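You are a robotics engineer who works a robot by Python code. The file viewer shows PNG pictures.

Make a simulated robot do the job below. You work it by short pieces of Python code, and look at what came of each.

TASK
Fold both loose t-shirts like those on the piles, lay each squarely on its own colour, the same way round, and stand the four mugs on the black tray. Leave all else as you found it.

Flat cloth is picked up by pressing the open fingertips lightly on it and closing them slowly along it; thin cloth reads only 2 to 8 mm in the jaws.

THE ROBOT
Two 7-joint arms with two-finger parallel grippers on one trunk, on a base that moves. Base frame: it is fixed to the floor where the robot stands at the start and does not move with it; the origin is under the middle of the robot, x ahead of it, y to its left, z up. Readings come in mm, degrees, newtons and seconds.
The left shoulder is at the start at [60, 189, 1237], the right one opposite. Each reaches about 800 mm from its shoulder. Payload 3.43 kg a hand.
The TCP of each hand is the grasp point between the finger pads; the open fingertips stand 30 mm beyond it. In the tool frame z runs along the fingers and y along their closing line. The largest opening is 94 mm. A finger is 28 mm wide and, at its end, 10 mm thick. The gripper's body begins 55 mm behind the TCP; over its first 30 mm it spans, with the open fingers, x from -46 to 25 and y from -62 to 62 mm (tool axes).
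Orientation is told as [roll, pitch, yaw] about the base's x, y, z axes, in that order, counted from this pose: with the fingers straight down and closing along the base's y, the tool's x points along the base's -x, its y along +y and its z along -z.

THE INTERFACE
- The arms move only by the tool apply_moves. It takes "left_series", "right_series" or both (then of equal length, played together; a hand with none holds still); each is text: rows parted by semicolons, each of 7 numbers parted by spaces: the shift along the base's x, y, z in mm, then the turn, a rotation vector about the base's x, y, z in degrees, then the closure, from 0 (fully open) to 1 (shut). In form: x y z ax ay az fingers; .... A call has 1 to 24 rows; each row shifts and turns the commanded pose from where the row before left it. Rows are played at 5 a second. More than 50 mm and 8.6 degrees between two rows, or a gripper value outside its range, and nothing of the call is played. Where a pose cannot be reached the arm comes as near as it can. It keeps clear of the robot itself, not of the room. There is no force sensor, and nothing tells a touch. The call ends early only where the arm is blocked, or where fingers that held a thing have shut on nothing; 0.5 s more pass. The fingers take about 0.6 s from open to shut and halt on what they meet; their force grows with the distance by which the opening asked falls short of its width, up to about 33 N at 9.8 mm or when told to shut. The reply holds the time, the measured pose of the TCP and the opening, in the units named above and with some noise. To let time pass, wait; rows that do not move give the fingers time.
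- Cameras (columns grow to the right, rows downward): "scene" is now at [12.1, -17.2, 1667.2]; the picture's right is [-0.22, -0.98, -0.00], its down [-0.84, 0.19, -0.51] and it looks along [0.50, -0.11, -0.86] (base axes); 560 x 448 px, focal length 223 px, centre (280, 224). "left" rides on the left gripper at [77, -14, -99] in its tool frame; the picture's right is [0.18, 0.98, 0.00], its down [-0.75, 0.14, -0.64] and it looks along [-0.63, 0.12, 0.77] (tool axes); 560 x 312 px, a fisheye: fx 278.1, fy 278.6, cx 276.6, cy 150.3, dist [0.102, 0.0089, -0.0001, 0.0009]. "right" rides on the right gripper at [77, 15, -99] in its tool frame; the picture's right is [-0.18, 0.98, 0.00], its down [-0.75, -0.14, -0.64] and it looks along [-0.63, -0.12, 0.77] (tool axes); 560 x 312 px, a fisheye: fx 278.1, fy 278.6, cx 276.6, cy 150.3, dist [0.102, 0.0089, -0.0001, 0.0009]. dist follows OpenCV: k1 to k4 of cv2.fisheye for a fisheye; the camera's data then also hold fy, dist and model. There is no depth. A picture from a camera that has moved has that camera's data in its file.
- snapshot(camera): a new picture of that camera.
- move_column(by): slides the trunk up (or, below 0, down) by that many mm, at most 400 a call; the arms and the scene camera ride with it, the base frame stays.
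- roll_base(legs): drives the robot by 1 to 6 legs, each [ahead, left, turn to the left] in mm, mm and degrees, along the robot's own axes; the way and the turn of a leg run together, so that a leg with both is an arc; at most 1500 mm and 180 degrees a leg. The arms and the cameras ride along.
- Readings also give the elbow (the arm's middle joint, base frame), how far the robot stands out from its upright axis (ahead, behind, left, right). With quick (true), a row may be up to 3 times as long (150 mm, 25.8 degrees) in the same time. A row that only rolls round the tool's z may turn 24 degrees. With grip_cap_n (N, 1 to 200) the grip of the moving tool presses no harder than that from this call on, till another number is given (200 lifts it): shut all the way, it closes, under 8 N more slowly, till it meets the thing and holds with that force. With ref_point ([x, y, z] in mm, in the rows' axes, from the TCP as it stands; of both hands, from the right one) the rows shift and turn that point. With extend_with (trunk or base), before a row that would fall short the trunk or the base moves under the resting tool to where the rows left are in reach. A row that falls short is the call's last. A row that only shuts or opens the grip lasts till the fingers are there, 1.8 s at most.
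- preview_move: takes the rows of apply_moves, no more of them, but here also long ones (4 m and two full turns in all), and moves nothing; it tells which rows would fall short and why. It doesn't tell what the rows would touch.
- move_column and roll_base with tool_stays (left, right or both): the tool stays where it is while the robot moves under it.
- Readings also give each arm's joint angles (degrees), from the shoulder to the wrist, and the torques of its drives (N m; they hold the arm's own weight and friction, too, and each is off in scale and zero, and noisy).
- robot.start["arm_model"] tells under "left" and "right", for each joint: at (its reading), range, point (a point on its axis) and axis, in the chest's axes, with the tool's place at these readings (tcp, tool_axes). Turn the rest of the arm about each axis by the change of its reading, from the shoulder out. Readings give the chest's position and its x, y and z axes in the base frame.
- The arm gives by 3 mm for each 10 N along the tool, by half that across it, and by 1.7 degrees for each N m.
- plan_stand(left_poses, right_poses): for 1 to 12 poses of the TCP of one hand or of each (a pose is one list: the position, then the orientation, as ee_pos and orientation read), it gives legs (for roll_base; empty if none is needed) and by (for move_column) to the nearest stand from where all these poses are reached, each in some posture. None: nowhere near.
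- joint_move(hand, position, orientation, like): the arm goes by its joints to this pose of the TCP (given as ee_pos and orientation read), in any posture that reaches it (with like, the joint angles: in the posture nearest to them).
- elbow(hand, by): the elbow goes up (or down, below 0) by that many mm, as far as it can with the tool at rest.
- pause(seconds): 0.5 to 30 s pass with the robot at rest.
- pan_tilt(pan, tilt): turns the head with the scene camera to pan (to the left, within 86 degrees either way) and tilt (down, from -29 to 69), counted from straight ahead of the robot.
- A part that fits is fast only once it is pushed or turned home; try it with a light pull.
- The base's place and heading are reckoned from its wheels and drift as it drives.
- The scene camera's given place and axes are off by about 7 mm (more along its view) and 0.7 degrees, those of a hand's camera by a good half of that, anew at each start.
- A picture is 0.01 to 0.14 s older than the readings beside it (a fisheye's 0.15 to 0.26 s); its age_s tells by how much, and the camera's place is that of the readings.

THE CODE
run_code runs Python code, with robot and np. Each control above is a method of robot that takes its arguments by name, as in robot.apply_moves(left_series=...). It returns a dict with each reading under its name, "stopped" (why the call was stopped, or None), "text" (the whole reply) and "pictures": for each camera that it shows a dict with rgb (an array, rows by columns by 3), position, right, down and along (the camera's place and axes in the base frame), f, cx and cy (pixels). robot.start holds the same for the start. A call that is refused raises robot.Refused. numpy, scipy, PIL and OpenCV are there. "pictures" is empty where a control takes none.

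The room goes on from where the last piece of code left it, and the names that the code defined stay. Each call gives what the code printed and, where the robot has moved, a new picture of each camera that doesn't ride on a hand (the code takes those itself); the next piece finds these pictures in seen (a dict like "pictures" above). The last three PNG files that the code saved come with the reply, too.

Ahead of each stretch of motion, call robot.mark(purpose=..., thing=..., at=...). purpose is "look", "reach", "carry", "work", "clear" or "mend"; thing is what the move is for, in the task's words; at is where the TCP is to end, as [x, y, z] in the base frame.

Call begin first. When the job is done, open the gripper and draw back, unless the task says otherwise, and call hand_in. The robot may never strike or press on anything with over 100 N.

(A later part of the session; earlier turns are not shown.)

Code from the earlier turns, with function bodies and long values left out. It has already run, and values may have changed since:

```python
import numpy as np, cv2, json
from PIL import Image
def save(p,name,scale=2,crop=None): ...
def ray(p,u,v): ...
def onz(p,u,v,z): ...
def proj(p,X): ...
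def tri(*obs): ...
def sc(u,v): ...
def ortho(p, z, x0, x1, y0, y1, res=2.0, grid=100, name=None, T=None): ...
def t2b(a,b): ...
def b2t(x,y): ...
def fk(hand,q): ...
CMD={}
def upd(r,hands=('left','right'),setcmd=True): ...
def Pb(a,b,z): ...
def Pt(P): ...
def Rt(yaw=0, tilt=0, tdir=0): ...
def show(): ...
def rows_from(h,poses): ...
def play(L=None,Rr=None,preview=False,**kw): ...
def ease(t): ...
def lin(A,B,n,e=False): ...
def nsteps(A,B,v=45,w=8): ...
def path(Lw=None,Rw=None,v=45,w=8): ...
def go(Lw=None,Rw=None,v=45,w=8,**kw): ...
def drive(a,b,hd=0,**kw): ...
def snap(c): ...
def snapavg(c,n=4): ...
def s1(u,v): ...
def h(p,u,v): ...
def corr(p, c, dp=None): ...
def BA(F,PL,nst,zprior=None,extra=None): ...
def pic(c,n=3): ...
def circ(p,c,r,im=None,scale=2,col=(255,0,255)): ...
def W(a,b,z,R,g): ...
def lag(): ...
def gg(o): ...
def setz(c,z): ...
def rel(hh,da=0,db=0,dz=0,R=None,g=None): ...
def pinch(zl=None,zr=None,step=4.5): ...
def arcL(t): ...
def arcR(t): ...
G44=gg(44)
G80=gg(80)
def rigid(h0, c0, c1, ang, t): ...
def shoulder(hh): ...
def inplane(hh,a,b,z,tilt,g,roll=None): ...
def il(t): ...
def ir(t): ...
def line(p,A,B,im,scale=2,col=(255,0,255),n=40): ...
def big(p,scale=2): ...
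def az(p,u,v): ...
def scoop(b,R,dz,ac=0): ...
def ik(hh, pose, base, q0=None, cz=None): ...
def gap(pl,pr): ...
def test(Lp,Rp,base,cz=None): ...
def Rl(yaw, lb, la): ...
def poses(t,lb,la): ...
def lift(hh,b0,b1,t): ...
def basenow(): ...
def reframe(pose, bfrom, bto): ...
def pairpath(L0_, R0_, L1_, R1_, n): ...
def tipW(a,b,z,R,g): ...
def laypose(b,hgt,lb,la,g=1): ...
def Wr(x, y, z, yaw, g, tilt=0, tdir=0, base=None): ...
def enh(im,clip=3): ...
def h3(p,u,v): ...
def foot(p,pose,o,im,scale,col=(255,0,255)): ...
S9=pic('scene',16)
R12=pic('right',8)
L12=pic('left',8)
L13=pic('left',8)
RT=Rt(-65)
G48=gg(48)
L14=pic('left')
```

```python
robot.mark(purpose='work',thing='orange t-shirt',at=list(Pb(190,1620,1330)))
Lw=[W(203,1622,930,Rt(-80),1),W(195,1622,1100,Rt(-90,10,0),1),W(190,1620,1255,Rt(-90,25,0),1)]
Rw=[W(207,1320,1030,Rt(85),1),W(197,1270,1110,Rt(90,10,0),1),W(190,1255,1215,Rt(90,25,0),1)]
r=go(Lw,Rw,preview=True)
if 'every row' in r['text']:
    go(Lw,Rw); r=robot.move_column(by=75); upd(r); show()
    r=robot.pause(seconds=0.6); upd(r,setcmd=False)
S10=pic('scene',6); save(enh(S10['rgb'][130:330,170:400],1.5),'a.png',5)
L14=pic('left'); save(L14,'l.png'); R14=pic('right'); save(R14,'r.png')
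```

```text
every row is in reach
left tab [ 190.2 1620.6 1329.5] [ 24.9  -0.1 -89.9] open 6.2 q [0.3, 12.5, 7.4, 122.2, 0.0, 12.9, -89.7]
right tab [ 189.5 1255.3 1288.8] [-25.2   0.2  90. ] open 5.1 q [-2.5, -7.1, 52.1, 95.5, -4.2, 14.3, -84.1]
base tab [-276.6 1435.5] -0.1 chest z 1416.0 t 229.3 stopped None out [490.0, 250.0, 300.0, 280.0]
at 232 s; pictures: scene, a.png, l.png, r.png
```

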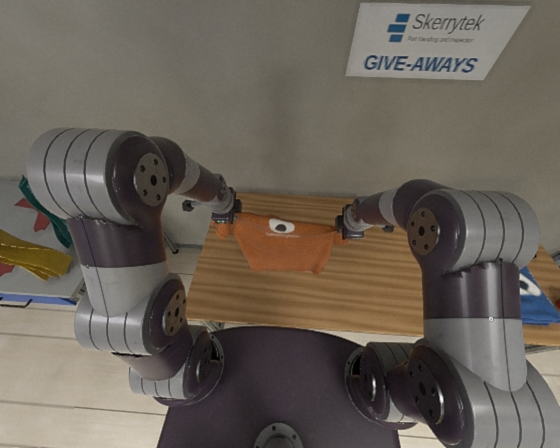

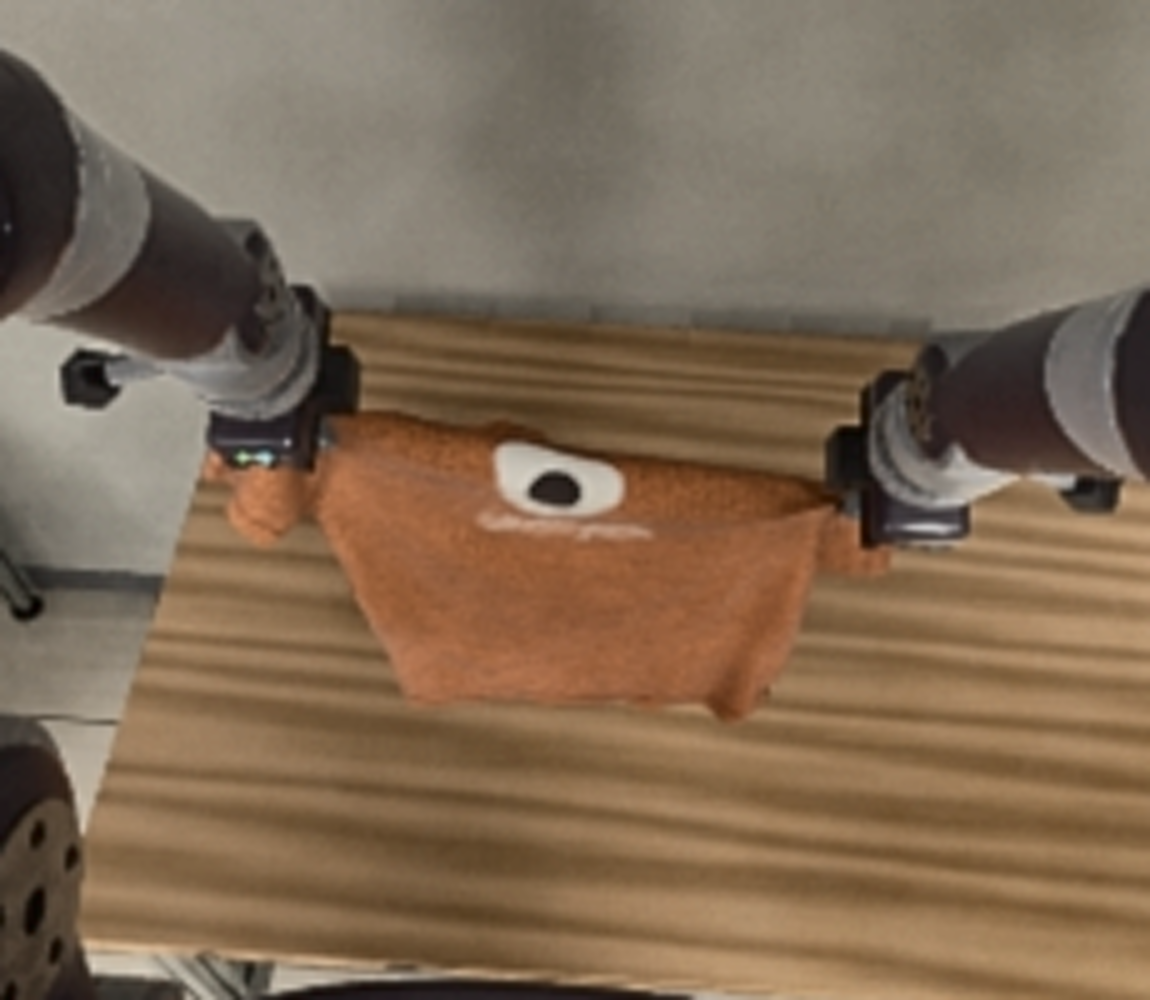

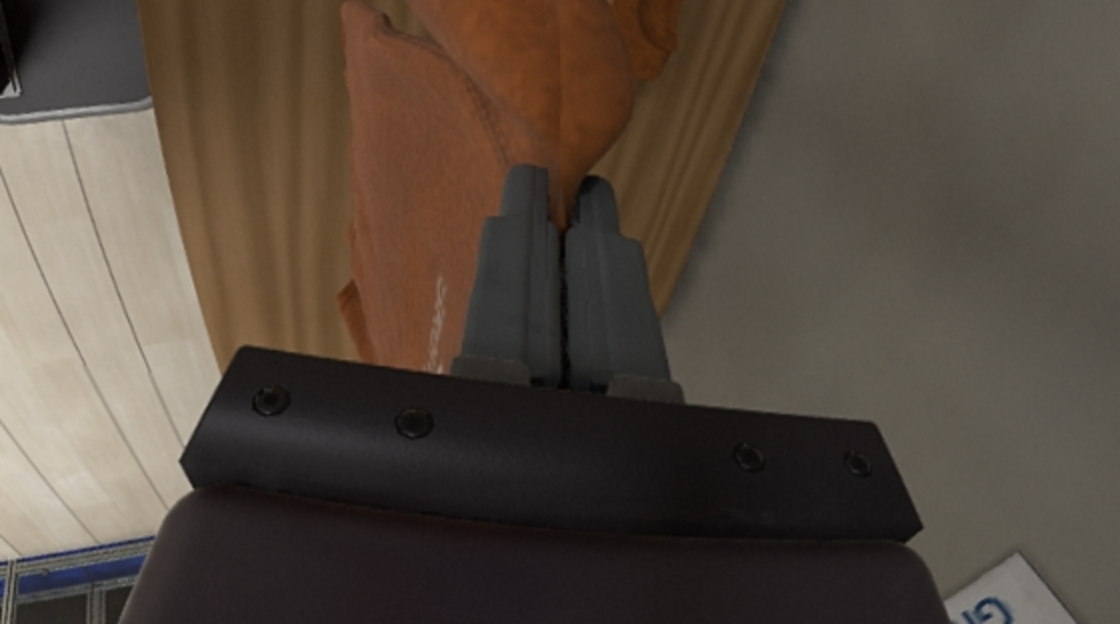

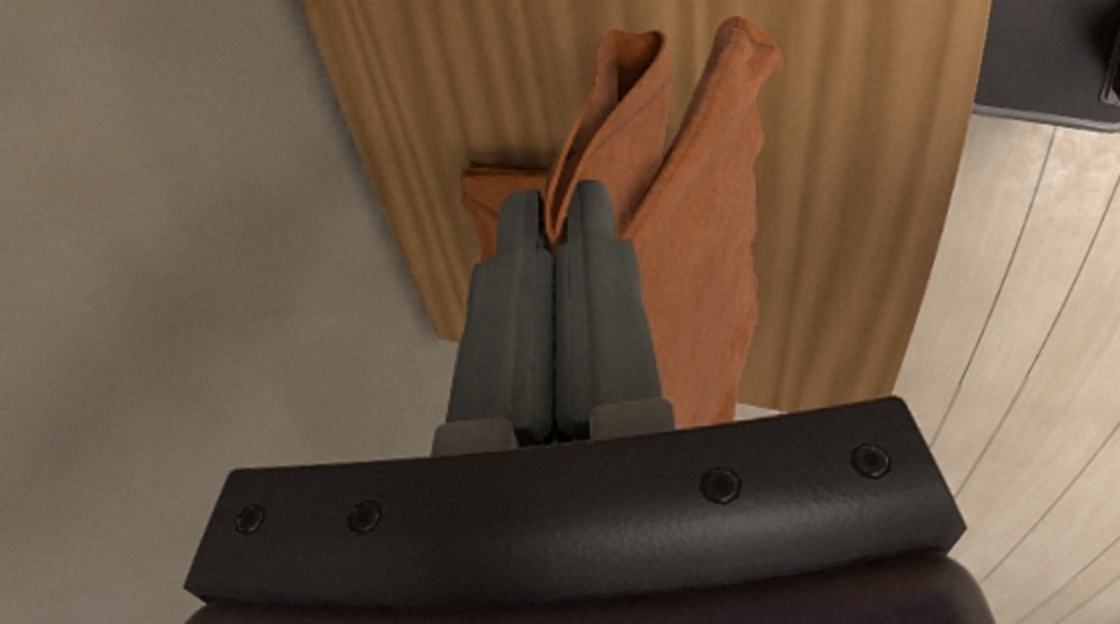

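```python
def s5(u,v): return (S10,170+u/5-.4,130+v/5-.4)
for nm,o in {'hem L':[s5(408,700),h(L14,345,5)],'hem R':[s5(740,722),h(R14,780,58)]}.items():
    X,e=tri(*o); print(nm,Pt(X).round(1),e)
print(Pt(onz(*s5(408,700),930)).round(),Pt(onz(*s5(560,703),930)).round())
def dragpose(b,zt,lb,laL,laR,lead=0,up=0):
    return tipW(450,b+lead,zt+up,Rl(180,lb,laL),1),tipW(88,b,zt,Rl(0,lb,laR),1)
for base,cz in(((-190,850,-20),1300),((-190,850,-20),1340),((-170,850,-15),1300)):
    for b,zt,lb,laL,laR,lead,up in((760,1170,20,20,0,0,40),(860,1060,20,15,0,10,30),(940,900,25,10,0,40,0)):
        test(*dragpose(b,zt,lb,laL,laR,lead,up),base,cz)
```

```text
hem L [ 189.2 1592.3  937.9] [1.6, 1.6]
hem R [ 170.9 1302.6  974.4] [0.6, 0.6]
[ 192. 1595.  930.] [ 199. 1457.  930.]
(-190, 850, -20) 1300 L 0 [-1.0, 28.0, 21.0, 69.0, 17.0, 36.0, -167.0] x [618. 142.] R 0 [-53.0, 7.0, 27.0, 104.0, -20.0, 55.0, 47.0] gap 140
(-190, 850, -20) 1300 L 18 [11.0, 21.0, 87.0, 2.0, 16.0, 53.0, -172.0] x [584. 242.] R 0 [-65.0, 29.0, 31.0, 87.0, -19.0, 49.0, 59.0] gap 87
(-190, 850, -20) 1300 L 73 [20.0, 59.0, 66.0, 2.0, 11.0, 44.0, -172.0] x [557. 338.] R 0 [-74.0, 69.0, 22.0, 56.0, -18.0, 55.0, 67.0] gap 87
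(-190, 850, -20) 1340 L 0 [-1.0, 30.0, 25.0, 70.0, 20.0, 31.0, -170.0] x [618. 142.] R 0 [-53.0, 11.0, 31.0, 104.0, -22.0, 48.0, 50.0] gap 147
(-190, 850, -20) 1340 L 21 [10.0, 26.0, 86.0, 2.0, 16.0, 48.0, -172.0] x [584. 241.] R 0 [-65.0, 34.0, 33.0, 85.0, -20.0, 45.0, 61.0] gap 94
(-190, 850, -20) 1340 L 75 [19.0, 69.0, 58.0, 2.0, 10.0, 42.0, -172.0] x [557. 338.] R 0 [-74.0, 77.0, 20.0, 51.0, -18.0, 54.0, 67.0] gap 103
(-170, 850, -15) 1300 L 0 [-8.0, 28.0, 22.0, 70.0, 16.0, 36.0, -165.0] x [608.  83.] R 0 [-52.0, 3.0, 27.0, 111.0, -20.0, 53.0, 51.0] gap 146
(-170, 850, -15) 1300 L 15 [5.0, 19.0, 89.0, 2.0, 16.0, 53.0, -172.0] x [583. 186.] R 0 [-64.0, 25.0, 32.0, 93.0, -18.0, 46.0, 64.0] gap 90
(-170, 850, -15) 1300 L 71 [14.0, 57.0, 69.0, 2.0, 11.0, 43.0, -172.0] x [564. 283.] R 0 [-72.0, 64.0, 26.0, 61.0, -17.0, 51.0, 71.0] gap 88
at 232 s; pictures: none, as the robot has not moved
```

```python
for base,cz in(((-190,1000,-45),1300),((-190,1000,-40),1340),((-160,1000,-45),1340)):
    for b,zt,lb,laL,laR,lead,up in((760,1130,25,0,0,0,55),(830,1060,25,0,0,10,40),(900,980,25,0,0,30,20),(900,860,25,0,0,55,0)):
        test(*dragpose(b,zt,lb,laL,laR,lead,up),base,cz)
```

```text
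(-190, 1000, -45) 1300 L 0 [19.0, 54.0, -11.0, 74.0, 27.0, 55.0, -168.0] x [612. 294.] R 0 [-51.0, 13.0, 35.0, 93.0, -35.0, 46.0, 32.0] gap 179
(-190, 1000, -45) 1300 L 12 [26.0, 27.0, 62.0, 30.0, 26.0, 55.0, -172.0] x [557. 348.] R 0 [-61.0, 23.0, 40.0, 87.0, -36.0, 44.0, 45.0] gap 163
(-190, 1000, -45) 1300 L 37 [33.0, 33.0, 85.0, 2.0, 20.0, 55.0, -172.0] x [498. 406.] R 0 [-70.0, 39.0, 40.0, 76.0, -34.0, 42.0, 54.0] gap 115
(-190, 1000, -45) 1300 L 53 [34.0, 67.0, 62.0, 2.0, 17.0, 49.0, -172.0] x [486. 425.] R 0 [-71.0, 59.0, 42.0, 58.0, -38.0, 38.0, 60.0] gap 129
(-190, 1000, -40) 1340 L 0 [13.0, 48.0, 15.0, 53.0, 27.0, 55.0, -167.0] x [635. 240.] R 0 [-47.0, 13.0, 43.0, 93.0, -39.0, 42.0, 39.0] gap 196
(-190, 1000, -40) 1340 L 9 [20.0, 36.0, 63.0, 20.0, 26.0, 55.0, -172.0] x [584. 299.] R 0 [-58.0, 25.0, 46.0, 84.0, -39.0, 40.0, 51.0] gap 172
(-190, 1000, -40) 1340 L 35 [27.0, 47.0, 73.0, 2.0, 21.0, 55.0, -172.0] x [532. 363.] R 0 [-67.0, 43.0, 44.0, 72.0, -36.0, 39.0, 59.0] gap 127
(-190, 1000, -40) 1340 L 50 [28.0, 84.0, 44.0, 2.0, 18.0, 50.0, -172.0] x [522. 383.] R 0 [-67.0, 66.0, 43.0, 53.0, -39.0, 36.0, 63.0] gap 149
(-160, 1000, -45) 1340 L 0 [17.0, 37.0, 23.0, 65.0, 30.0, 48.0, -171.0] x [590. 273.] R 0 [-51.0, 10.0, 45.0, 95.0, -40.0, 40.0, 40.0] gap 204
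(-160, 1000, -45) 1340 L 9 [25.0, 22.0, 83.0, 13.0, 26.0, 55.0, -172.0] x [535. 327.] R 0 [-62.0, 21.0, 50.0, 86.0, -40.0, 38.0, 53.0] gap 168
(-160, 1000, -45) 1340 L 40 [32.0, 35.0, 89.0, 2.0, 20.0, 52.0, -172.0] x [478. 386.] R 0 [-72.0, 39.0, 48.0, 74.0, -38.0, 38.0, 61.0] gap 114
(-160, 1000, -45) 1340 L 57 [33.0, 69.0, 66.0, 2.0, 17.0, 42.0, -172.0] x [464. 404.] R 0 [-72.0, 63.0, 48.0, 54.0, -41.0, 35.0, 65.0] gap 137
at 232 s; pictures: none, as the robot has not moved
```

```python
def dragpose(b,zt,lb,laL,laR,lead=0,up=0):
    sp=np.sqrt(368**2-lead**2-up**2)
    return tipW(85+sp,b+lead,zt+up,Rl(-158,lb,laL),1),tipW(85,b,zt,Rl(0,lb,laR),1)
for base,cz in(((-190,980,-40),1340),((-190,980,-40),1300),((-190,940,-35),1320)):
    for b,zt,lb,laL,laR,lead,up in((760,1130,22,0,0,0,55),(830,1060,20,0,0,10,40),(880,980,15,0,0,30,20),(880,860,15,5,0,55,0)):
        test(*dragpose(b,zt,lb,laL,laR,lead,up),base,cz)
```

```text
(-190, 980, -40) 1340 L 0 [13.0, 48.0, 13.0, 57.0, 24.0, 55.0, -144.0] x [622. 253.] R 0 [-48.0, 13.0, 41.0, 95.0, -35.0, 40.0, 37.0] gap 193
(-190, 980, -40) 1340 L 0 [21.0, 46.0, 24.0, 61.0, 27.0, 45.0, -157.0] x [573. 315.] R 0 [-58.0, 24.0, 44.0, 87.0, -33.0, 36.0, 47.0] gap 167
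(-190, 980, -40) 1340 L 0 [26.0, 55.0, 27.0, 59.0, 24.0, 38.0, -164.0] x [530. 367.] R 0 [-62.0, 37.0, 47.0, 77.0, -30.0, 29.0, 50.0] gap 152
(-190, 980, -40) 1340 L 0 [29.0, 73.0, 40.0, 34.0, 30.0, 28.0, -172.0] x [510. 383.] R 0 [-62.0, 59.0, 50.0, 56.0, -34.0, 25.0, 55.0] gap 173
(-190, 980, -40) 1300 L 6 [13.0, 55.0, -12.0, 73.0, 24.0, 55.0, -143.0] x [620. 252.] R 0 [-48.0, 10.0, 35.0, 98.0, -32.0, 45.0, 33.0] gap 181
(-190, 980, -40) 1300 L 0 [21.0, 43.0, 22.0, 63.0, 25.0, 49.0, -155.0] x [573. 315.] R 0 [-58.0, 20.0, 39.0, 92.0, -31.0, 39.0, 44.0] gap 165
(-190, 980, -40) 1300 L 0 [26.0, 50.0, 26.0, 63.0, 23.0, 40.0, -162.0] x [530. 367.] R 0 [-62.0, 32.0, 43.0, 83.0, -27.0, 31.0, 47.0] gap 150
(-190, 980, -40) 1300 L 0 [29.0, 63.0, 43.0, 41.0, 30.0, 28.0, -172.0] x [510. 383.] R 0 [-62.0, 50.0, 51.0, 63.0, -33.0, 26.0, 54.0] gap 165
(-190, 940, -35) 1320 L 2 [11.0, 57.0, -12.0, 73.0, 25.0, 55.0, -147.0] x [618. 230.] R 0 [-51.0, 12.0, 36.0, 99.0, -31.0, 44.0, 41.0] gap 166
(-190, 940, -35) 1320 L 0 [19.0, 45.0, 22.0, 62.0, 26.0, 48.0, -159.0] x [575. 296.] R 0 [-61.0, 23.0, 40.0, 91.0, -29.0, 39.0, 50.0] gap 149
(-190, 940, -35) 1320 L 0 [25.0, 54.0, 26.0, 60.0, 23.0, 40.0, -165.0] x [536. 352.] R 0 [-65.0, 36.0, 42.0, 81.0, -26.0, 31.0, 53.0] gap 135
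(-190, 940, -35) 1320 L 0 [27.0, 68.0, 46.0, 29.0, 27.0, 32.0, -172.0] x [518. 370.] R 0 [-65.0, 57.0, 46.0, 62.0, -30.0, 26.0, 58.0] gap 154
at 232 s; pictures: none, as the robot has not moved
```

```python
BP=(-190,985,-40)
robot.mark(purpose='carry',thing='orange t-shirt',at=list(Pb(85,1200,855)))
Lp,Rp=dragpose(770,1150+76,22,4,0,0,55)
L1_=reframe(Lp,BP,basenow()); R1_=reframe(Rp,BP,basenow())
Ls,Rs=pairpath(CMD['left'],CMD['right'],L1_,R1_,12)
r=play(Ls,Rs,preview=True)
if 'every row' in r['text']:
    play(Ls,Rs); drive(*BP); r=robot.move_column(by=-76); upd(r); show()
S10=pic('scene',4); L14=pic('left'); save(L14,'l.png'); R14=pic('right'); save(R14,'r.png')
```

```text
every row is in reach
left tab [ 438.   752.8 1233. ] [  22.2   -4.6 -159.4] open 6.2 q [13.5, 47.1, -0.4, 73.9, 24.3, 47.7, -145.1]
right tab [  77.8  760.8 1178.9] [-21.8   0.   -1.2] open 4.5 q [-49.8, 6.9, 45.7, 90.8, -31.4, 44.8, 33.5]
base tab [-192.   972.5] -41.3 chest z 1339.4 t 240.3 stopped None out [650.0, 260.0, 380.0, 280.0]
at 242 s; pictures: scene, l.png, r.png
```

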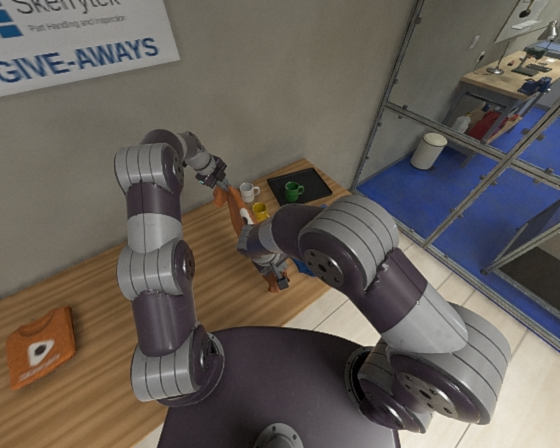

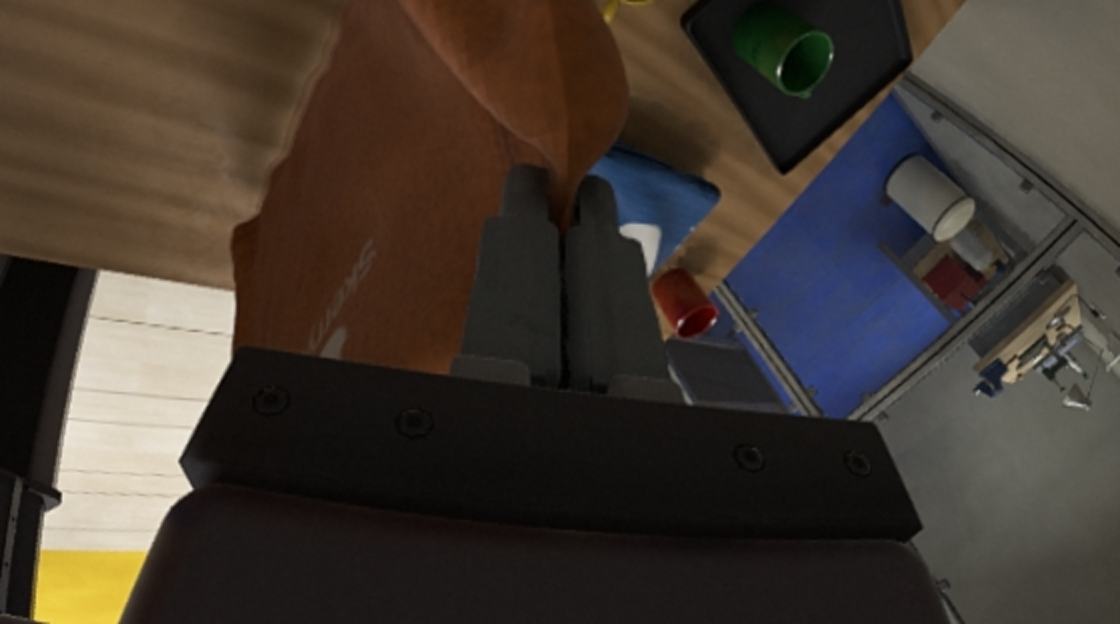

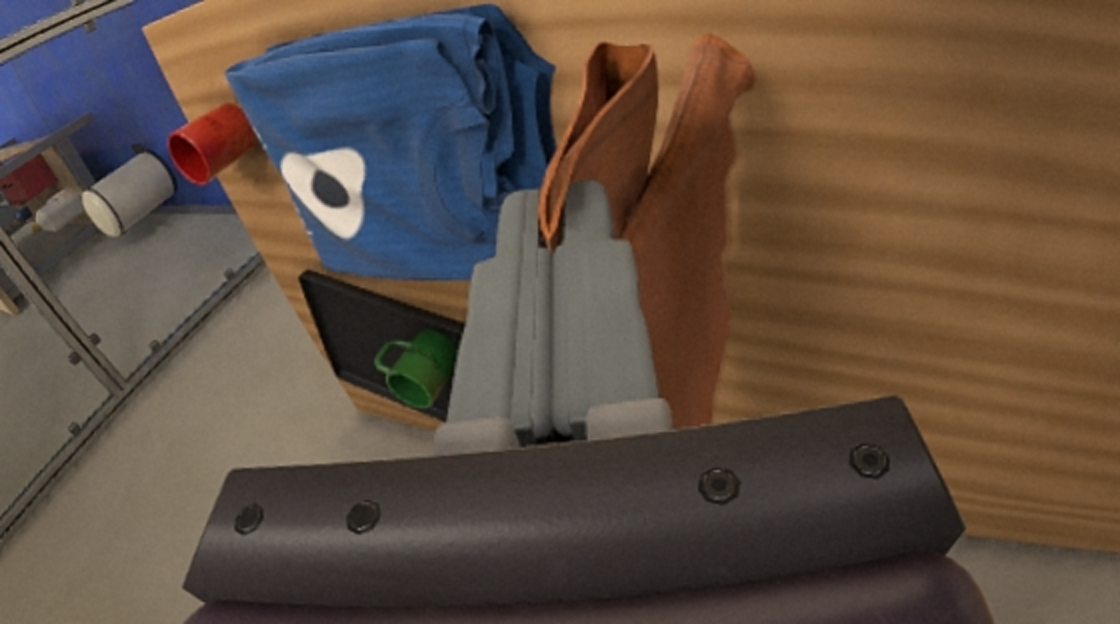

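```python
robot.mark(purpose='work',thing='orange t-shirt',at=list(Pb(85,1200,855)))
wp=[dragpose(752,1110,22,3,0,0,55),dragpose(820,1045,20,0,0,10,45),dragpose(868,995,15,0,0,25,35)]
Lw=[w[0] for w in wp];Rw=[w[1] for w in wp]
r=go(Lw,Rw,v=28,preview=True)
if 'every row' in r['text']:
    go(Lw,Rw,v=28)
    b_=basenow(); drive(b_[0],b_[1]+110,b_[2]); db=basenow()[1]-b_[1]; show()
    wp=[dragpose(868+db,880,15,5,0,55,5)]
    Lw=[w[0] for w in wp];Rw=[w[1] for w in wp]
    r=go(Lw,Rw,v=28,preview=True)
    if 'every row' in r['text']:
        go(Lw,Rw,v=28); b_=basenow(); drive(b_[0],b_[1]+190,b_[2]); show()
S10=pic('scene',4); L14=pic('left'); save(L14,'l.png'); R14=pic('right'); save(R14,'r.png')
ortho(S10,805,-50,650,600,1600,0.8,100,'o.png',T=t2b);
```

```text
every row is in reach
left tab [ 450.7 1014.1 1058.9] [  14.    -5.4 -158.7] open 6.2 q [27.7, 57.6, 10.0, 75.3, 25.1, 35.9, -164.5]
right tab [  86.   988.2 1023.5] [-15.1   0.    0.1] open 4.5 q [-63.1, 32.3, 51.1, 73.7, -27.6, 31.5, 46.2]
base tab [-192.4 1078.8] -41.7 chest z 1339.6 t 247.0 stopped None out [570.0, 250.0, 500.0, 280.0]
every row is in reach
left tab [ 443.4 1226.4  913.9] [  15.6   -0.9 -157.6] open 6.2 q [29.7, 65.2, 41.2, 41.9, 30.9, 26.7, -172.8]
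right tab [  82.7 1171.6  908.7] [-15.1   0.    0.1] open 4.5 q [-62.3, 52.9, 52.4, 58.2, -34.1, 25.8, 52.7]
base tab [-200.  1268.8] -41.5 chest z 1336.6 t 251.2 stopped None out [540.0, 260.0, 500.0, 280.0]
at 251 s; pictures: scene, l.png, r.png, o.png
```

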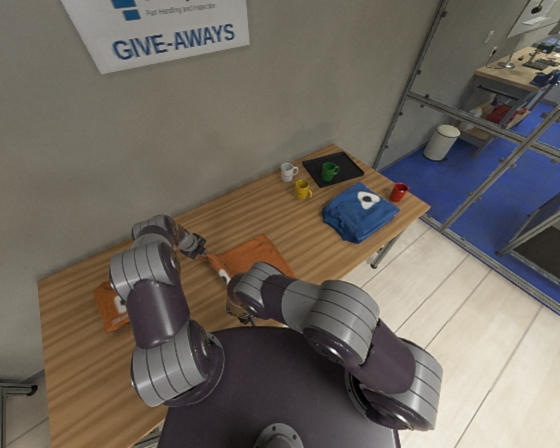

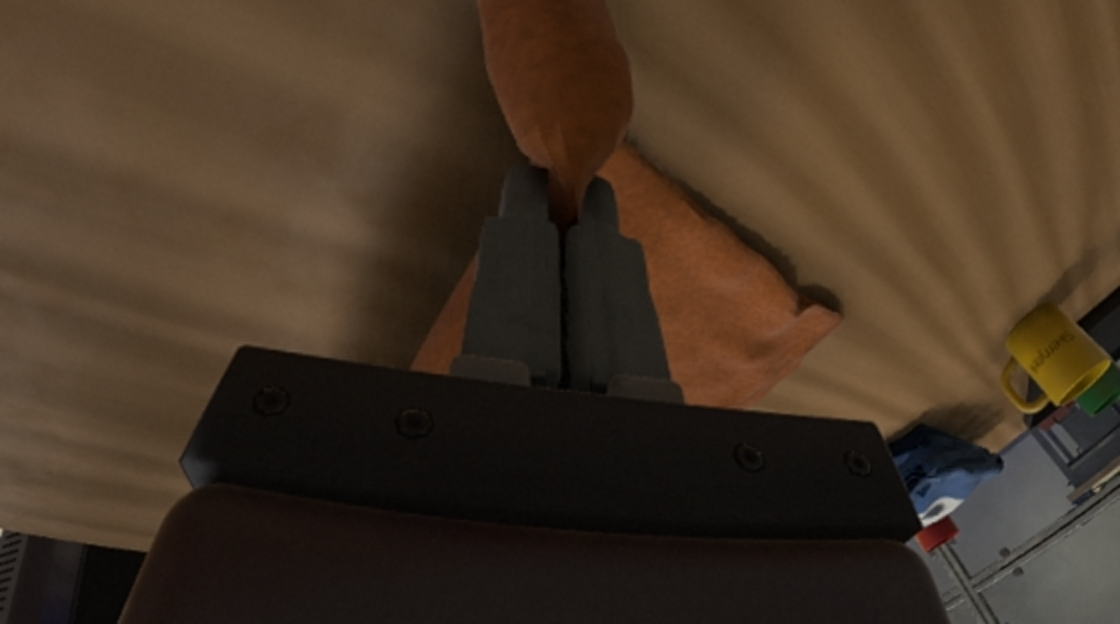

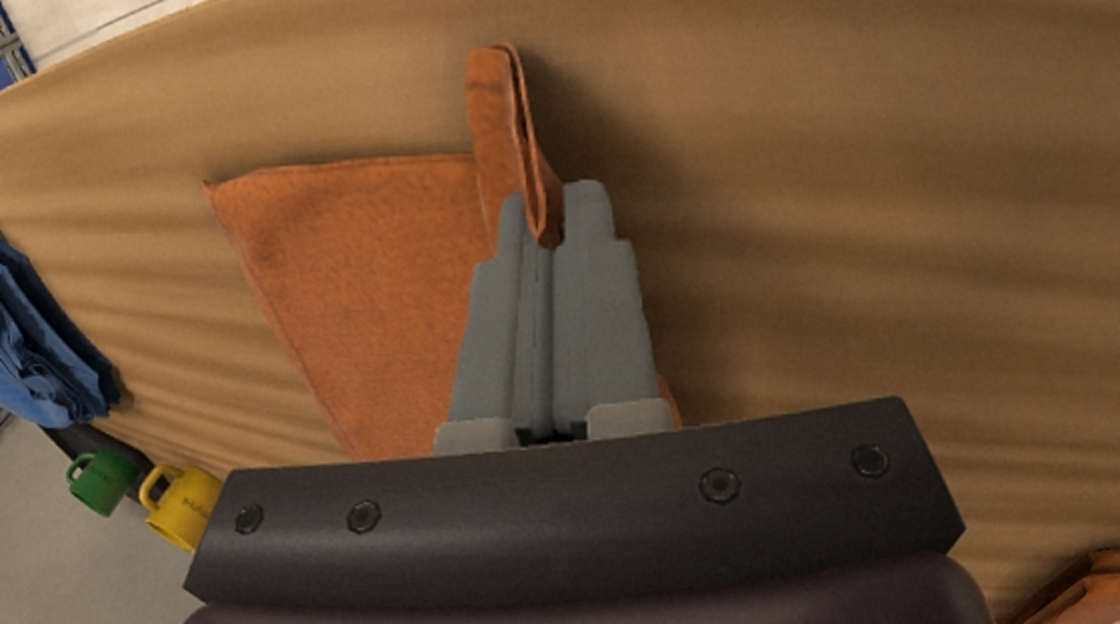

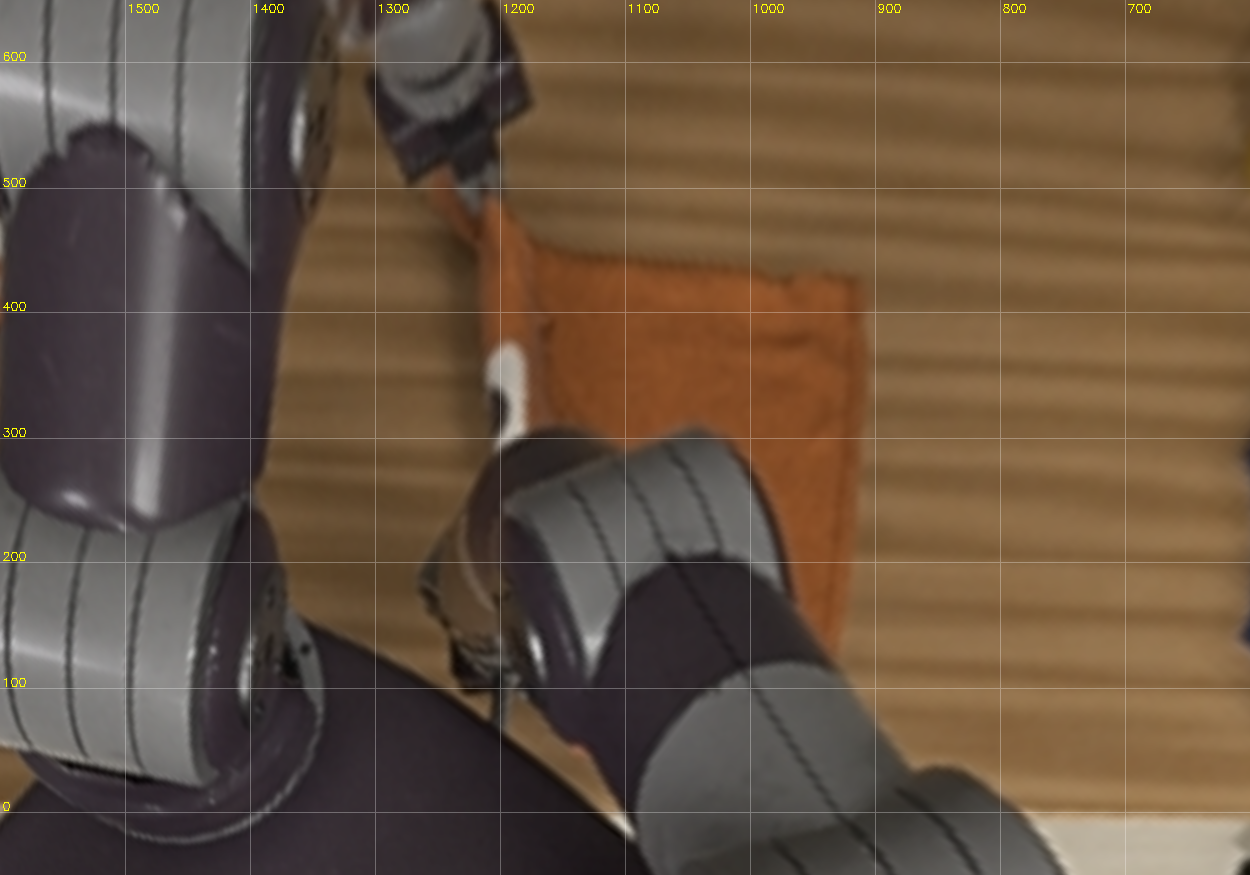

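```python
def tipnow(hh):
    c=CMD[hh]; return Pt(c[0]+30*c[1].apply([0,0,-1.]))
tl,tr=tipnow('left'),tipnow('right'); print(tl,tr)
RLc=Rl(-150,12,8); RRc=CMD['right'][1]
Lw=[tipW(tl[0]+3,tl[1]+52,828,RLc,1)];Rw=[tipW(tr[0]-2,tr[1]+58,830,RRc,1)]
Lw2=[tipW(tl[0]+3,tl[1]+58,830,RLc,G44),tipW(tl[0],tl[1]+70,930,Rl(-140,5,8),G44)];Rw2=[tipW(tr[0]-2,tr[1]+64,832,RRc,G44),tipW(tr[0],tr[1]+70,930,Rl(10,5,0),G44)]
r=go(Lw+Lw2,Rw+Rw2,preview=True)
if 'every row' in r['text']:
    go(Lw,Rw,v=18)
    robot.mark(purpose='clear',thing='orange t-shirt',at=list(Lw2[-1][0]))
    go(Lw2,Rw2,v=[3,35]); show()
L14=pic('left'); save(L14,'l.png'); R14=pic('right'); save(R14,'r.png')
```

```text
[ 446.05669366 1218.75542231  885.00868769] [  82.68488667 1163.77044969  879.73582107]
right hand would fall short: row 2 (row 2: the arm would meet the robot's body; short by 29.0 mm and 0.0 degrees; another posture of the arm reaches the last pose; with extend_with the robot looks for a place from which the rows are in reach)
at 251 s; pictures: scene, l.png, r.png
```

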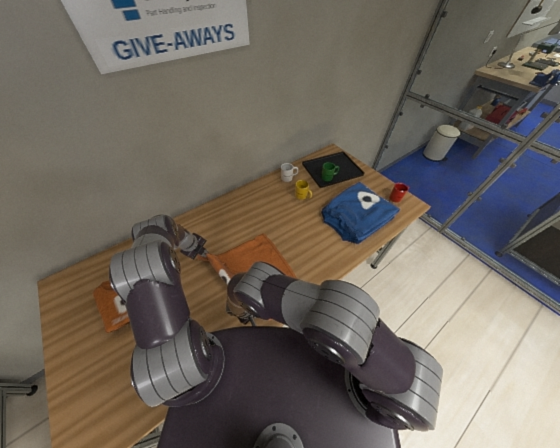

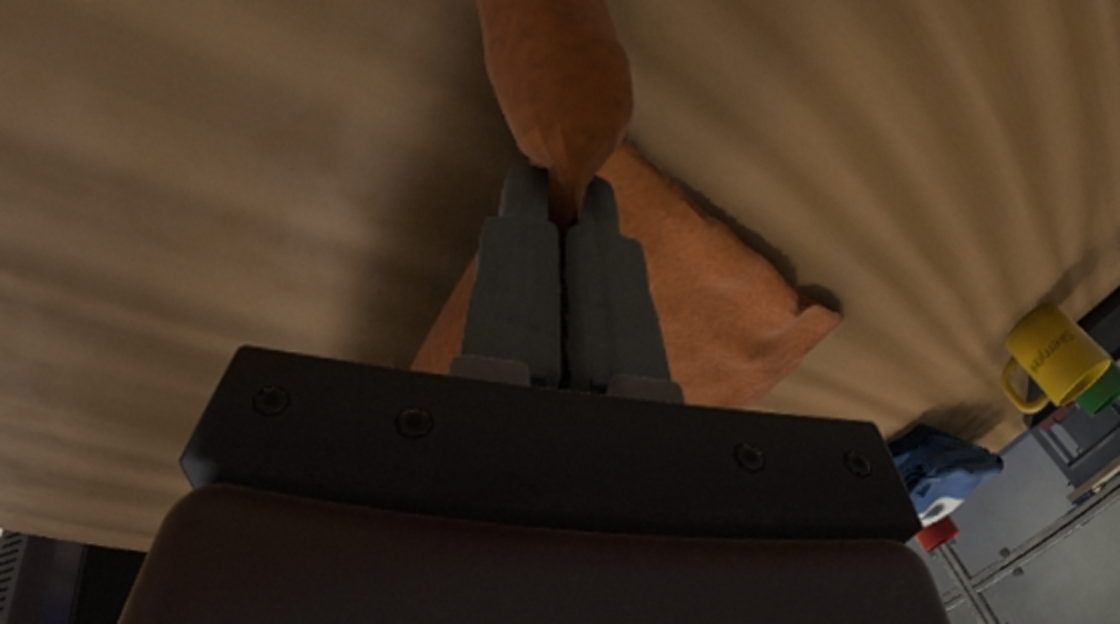

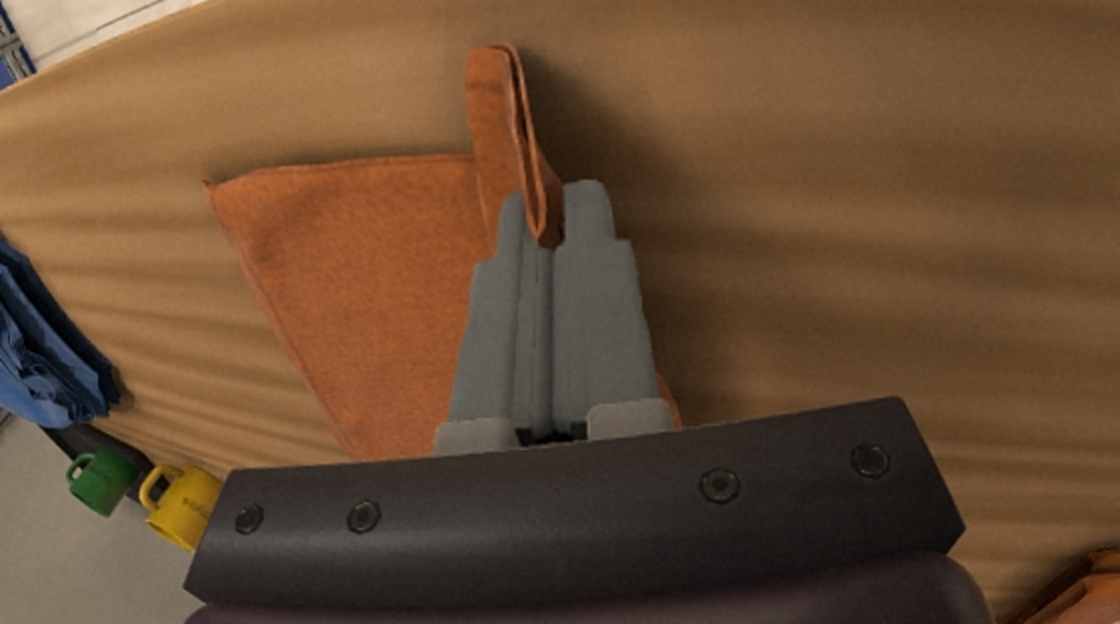

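```python
RLc=Rl(-152,10,8); RRc=Rl(0,6,0)
Lw=[tipW(tl[0]+3,tl[1]+10,832,RLc,1)];Rw=[tipW(tr[0]-1,tr[1]+16,834,RRc,1)]
r=go(Lw,Rw,preview=True)
if 'every row' in r['text']:
    go(Lw,Rw,v=18); b_=basenow(); drive(b_[0],b_[1]+60,b_[2])
    tl,tr=tipnow('left'),tipnow('right')
    Lw2=[tipW(tl[0],tl[1],tl[2]+2,CMD['left'][1],G44),tipW(tl[0],tl[1]+5,930,Rl(-140,5,8),G44)];Rw2=[tipW(tr[0],tr[1],tr[2]+2,CMD['right'][1],G44),tipW(tr[0],tr[1],930,Rl(10,0,0),G44)]
    robot.mark(purpose='clear',thing='orange t-shirt',at=list(Lw2[-1][0]))
    go(Lw2,Rw2,v=[0.9,35]); show()
L14=pic('left'); save(L14,'l.png'); R14=pic('right'); save(R14,'r.png')
```

```text
every row is in reach
left tab [ 443.9 1296.8  960.2] [   9.1    3.  -139.5] open 44.2 q [26.5, 56.6, 36.4, 57.2, 7.5, 20.7, -131.5]
right tab [  81.4 1240.4  961. ] [ 0.  -0.2 10. ] open 44.5 q [-55.8, 44.2, 43.6, 79.1, 0.0, 12.9, 4.3]
base tab [-199. 1331.] -41.5 chest z 1336.5 t 256.2 stopped None out [540.0, 250.0, 500.0, 280.0]
at 256 s; pictures: scene, l.png, r.png
```

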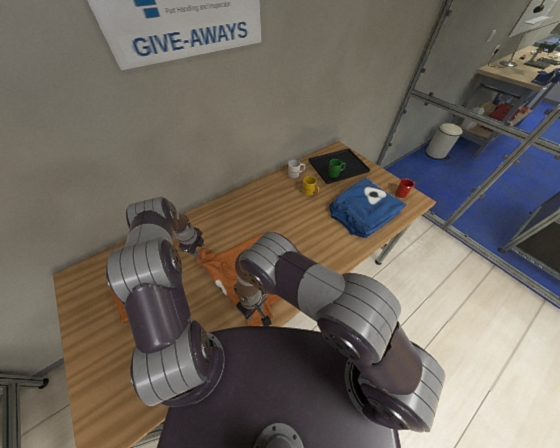

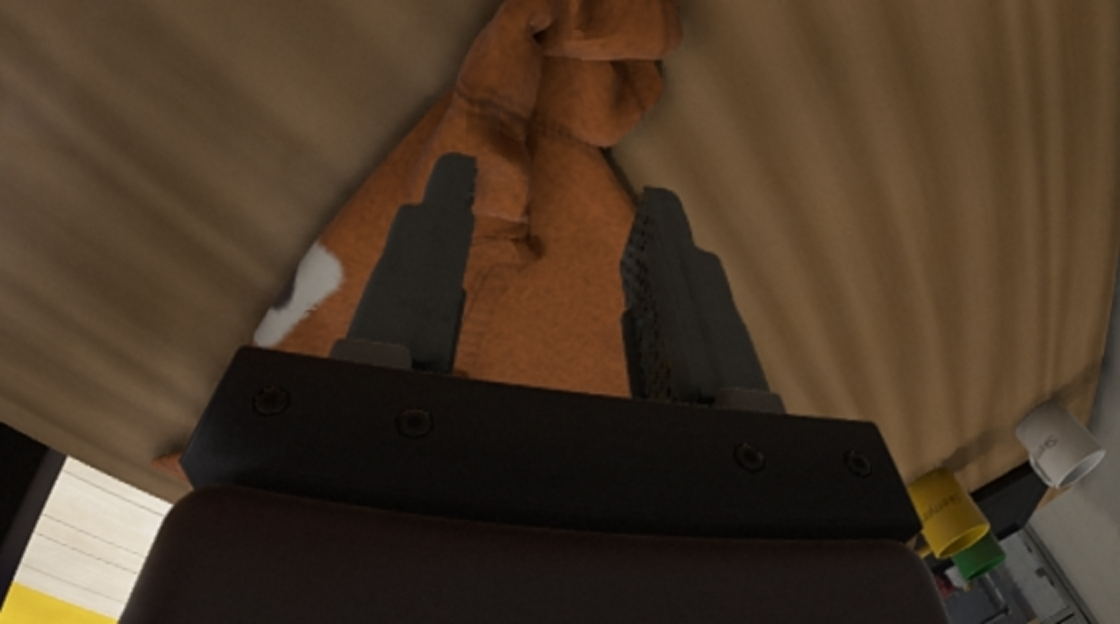

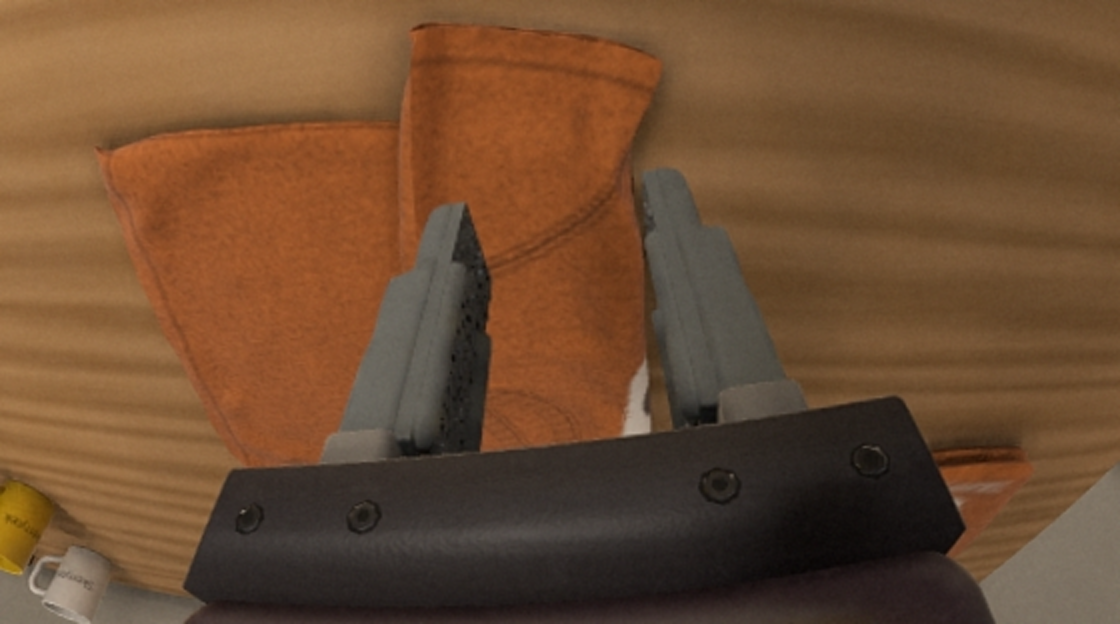

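```python
robot.mark(purpose='look',thing='orange t-shirt',at=list(Pb(120,1540,1000)))
go([Wr(430,400,1060,-85,G44),Wr(330,370,1100,-80,G44)],[Wr(330,-100,1060,65,G44),Wr(330,-370,1100,80,G44)])
drive(-215,1170,0); r=robot.move_column(by=-100); upd(r); show()
S11=pic('scene',8); L14=pic('left',4); save(L14,'l.png'); R14=pic('right',4); save(R14,'r.png')
Image.fromarray(enh(ortho(S11,808,-30,620,850,1550,0.6,50,T=t2b),1.2)).save('o.png')
```

```text
left tab [ 109.1 1542.9 1000.9] [  0.    0.2 -79.2] open 44.2 q [33.8, 12.1, 47.1, 99.0, -0.5, 21.7, -113.6]
right tab [ 123.   802.9 1000.8] [ 0.2 -0.1 81. ] open 44.5 q [34.7, 15.4, 42.2, 101.5, 0.0, 21.0, -114.6]
base tab [-209.4 1168.4] 1.3 chest z 1237.8 t 264.6 stopped None out [380.0, 240.0, 470.0, 470.0]
at 265 s; pictures: scene, l.png, r.png, o.png
```

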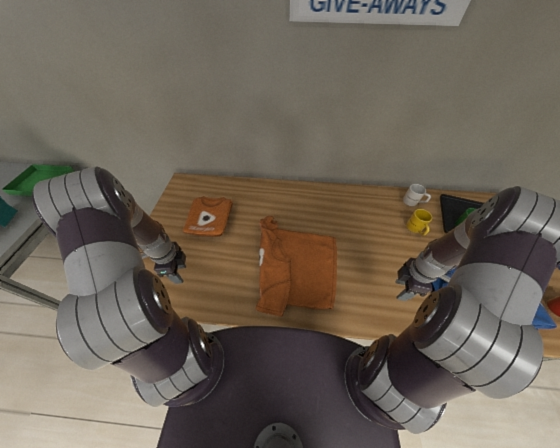

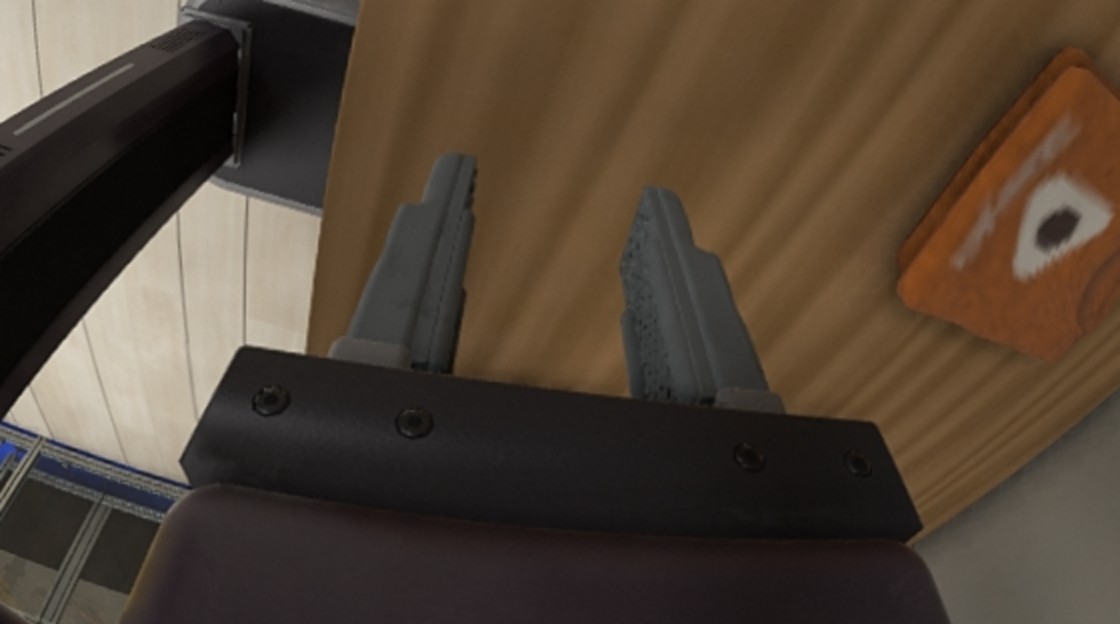

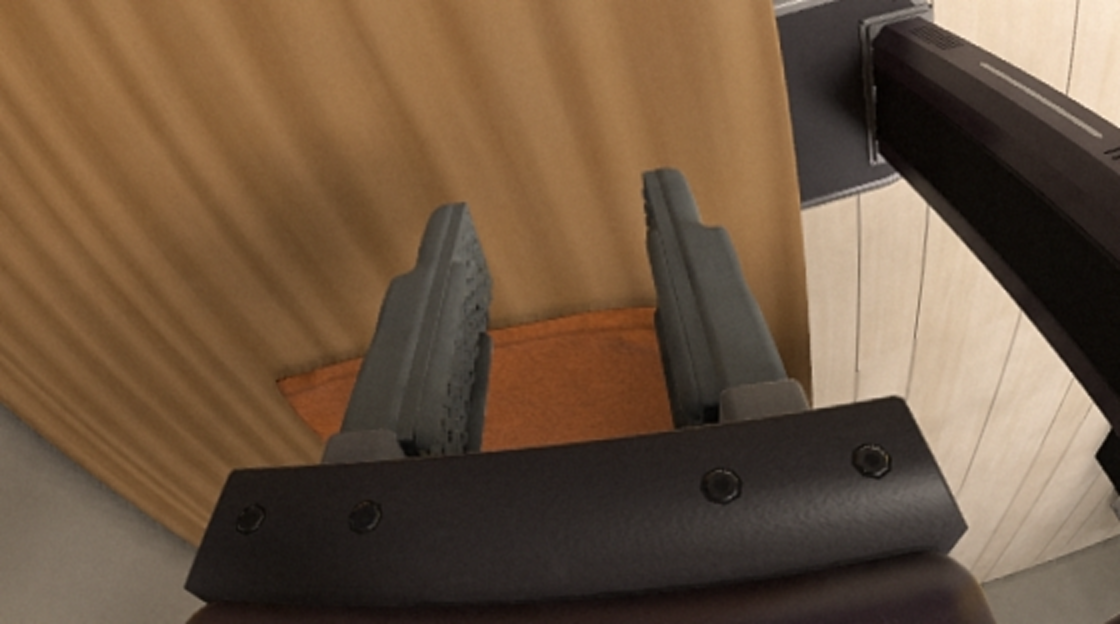

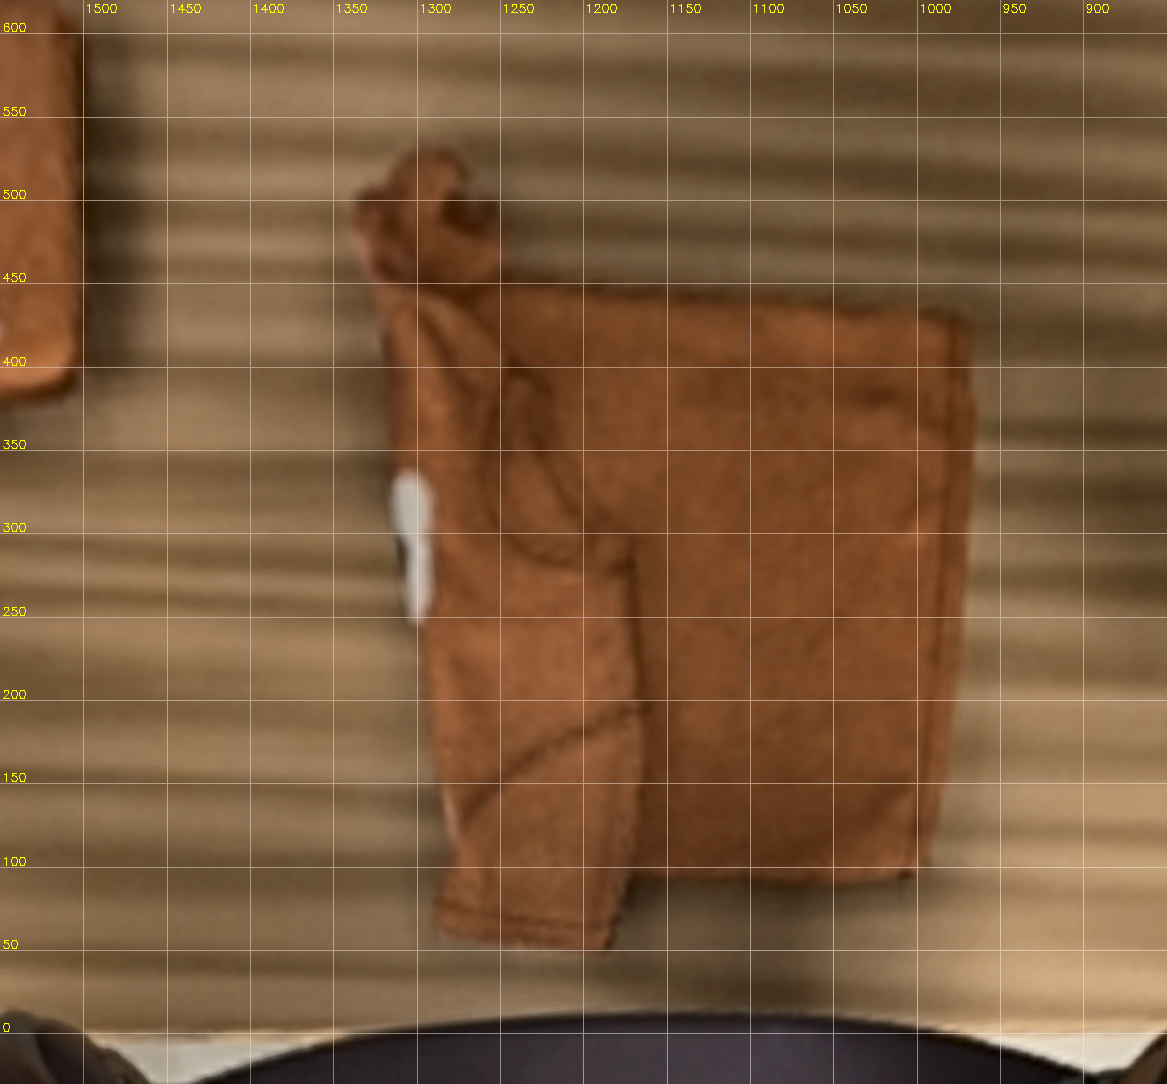

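```python
robot.mark(purpose='reach',thing='orange t-shirt',at=list(Pb(240,1030,836)))
RH=Rt(90,10,90)
go([W(230,1330,960,Rt(-90),0)],[W(240,1030,880,RH,G80)]); R15=pic('right',6); L15=pic('left',6)
go(Rw=[W(240,1030,846,RH,G80),W(240,1030,835.5,RH,G80)],v=[18,5.5]); show(); lag()
R16=pic('right',6); save(enh(R16['rgb'],1.3),'r.png',2.4); save(enh(L15['rgb'],1.3),'l.png',2.4); save(enh(R15['rgb'],1.3),'a.png',2.4)
```

```text
left tab [ 228.5 1329.7  959.8] [ -0.2   0.  -90. ] open 94.1 q [-5.6, 28.4, 43.0, 83.5, -0.1, 25.2, -85.5]
right tab [ 239.9 1029.9  837.5] [ -0.1 -10.1  89.9] open 80.3 q [-0.7, 49.6, 46.6, 67.2, 32.7, 18.8, -119.4]
base tab [-209.4 1168.4] 1.3 chest z 1238.1 t 267.9 stopped None out [500.0, 240.0, 260.0, 270.0]
left lag [-1.5 -0.3 -0.2] tq [0.74, -18.01, -10.47, -1.72, 0.33, 0.16, 0.11]
right lag [-0.1 -0.1  2. ] tq [-0.28, -11.84, -5.96, -1.91, -0.05, -0.08, 0.14]
at 268 s; pictures: scene, r.png, l.png, a.png
```

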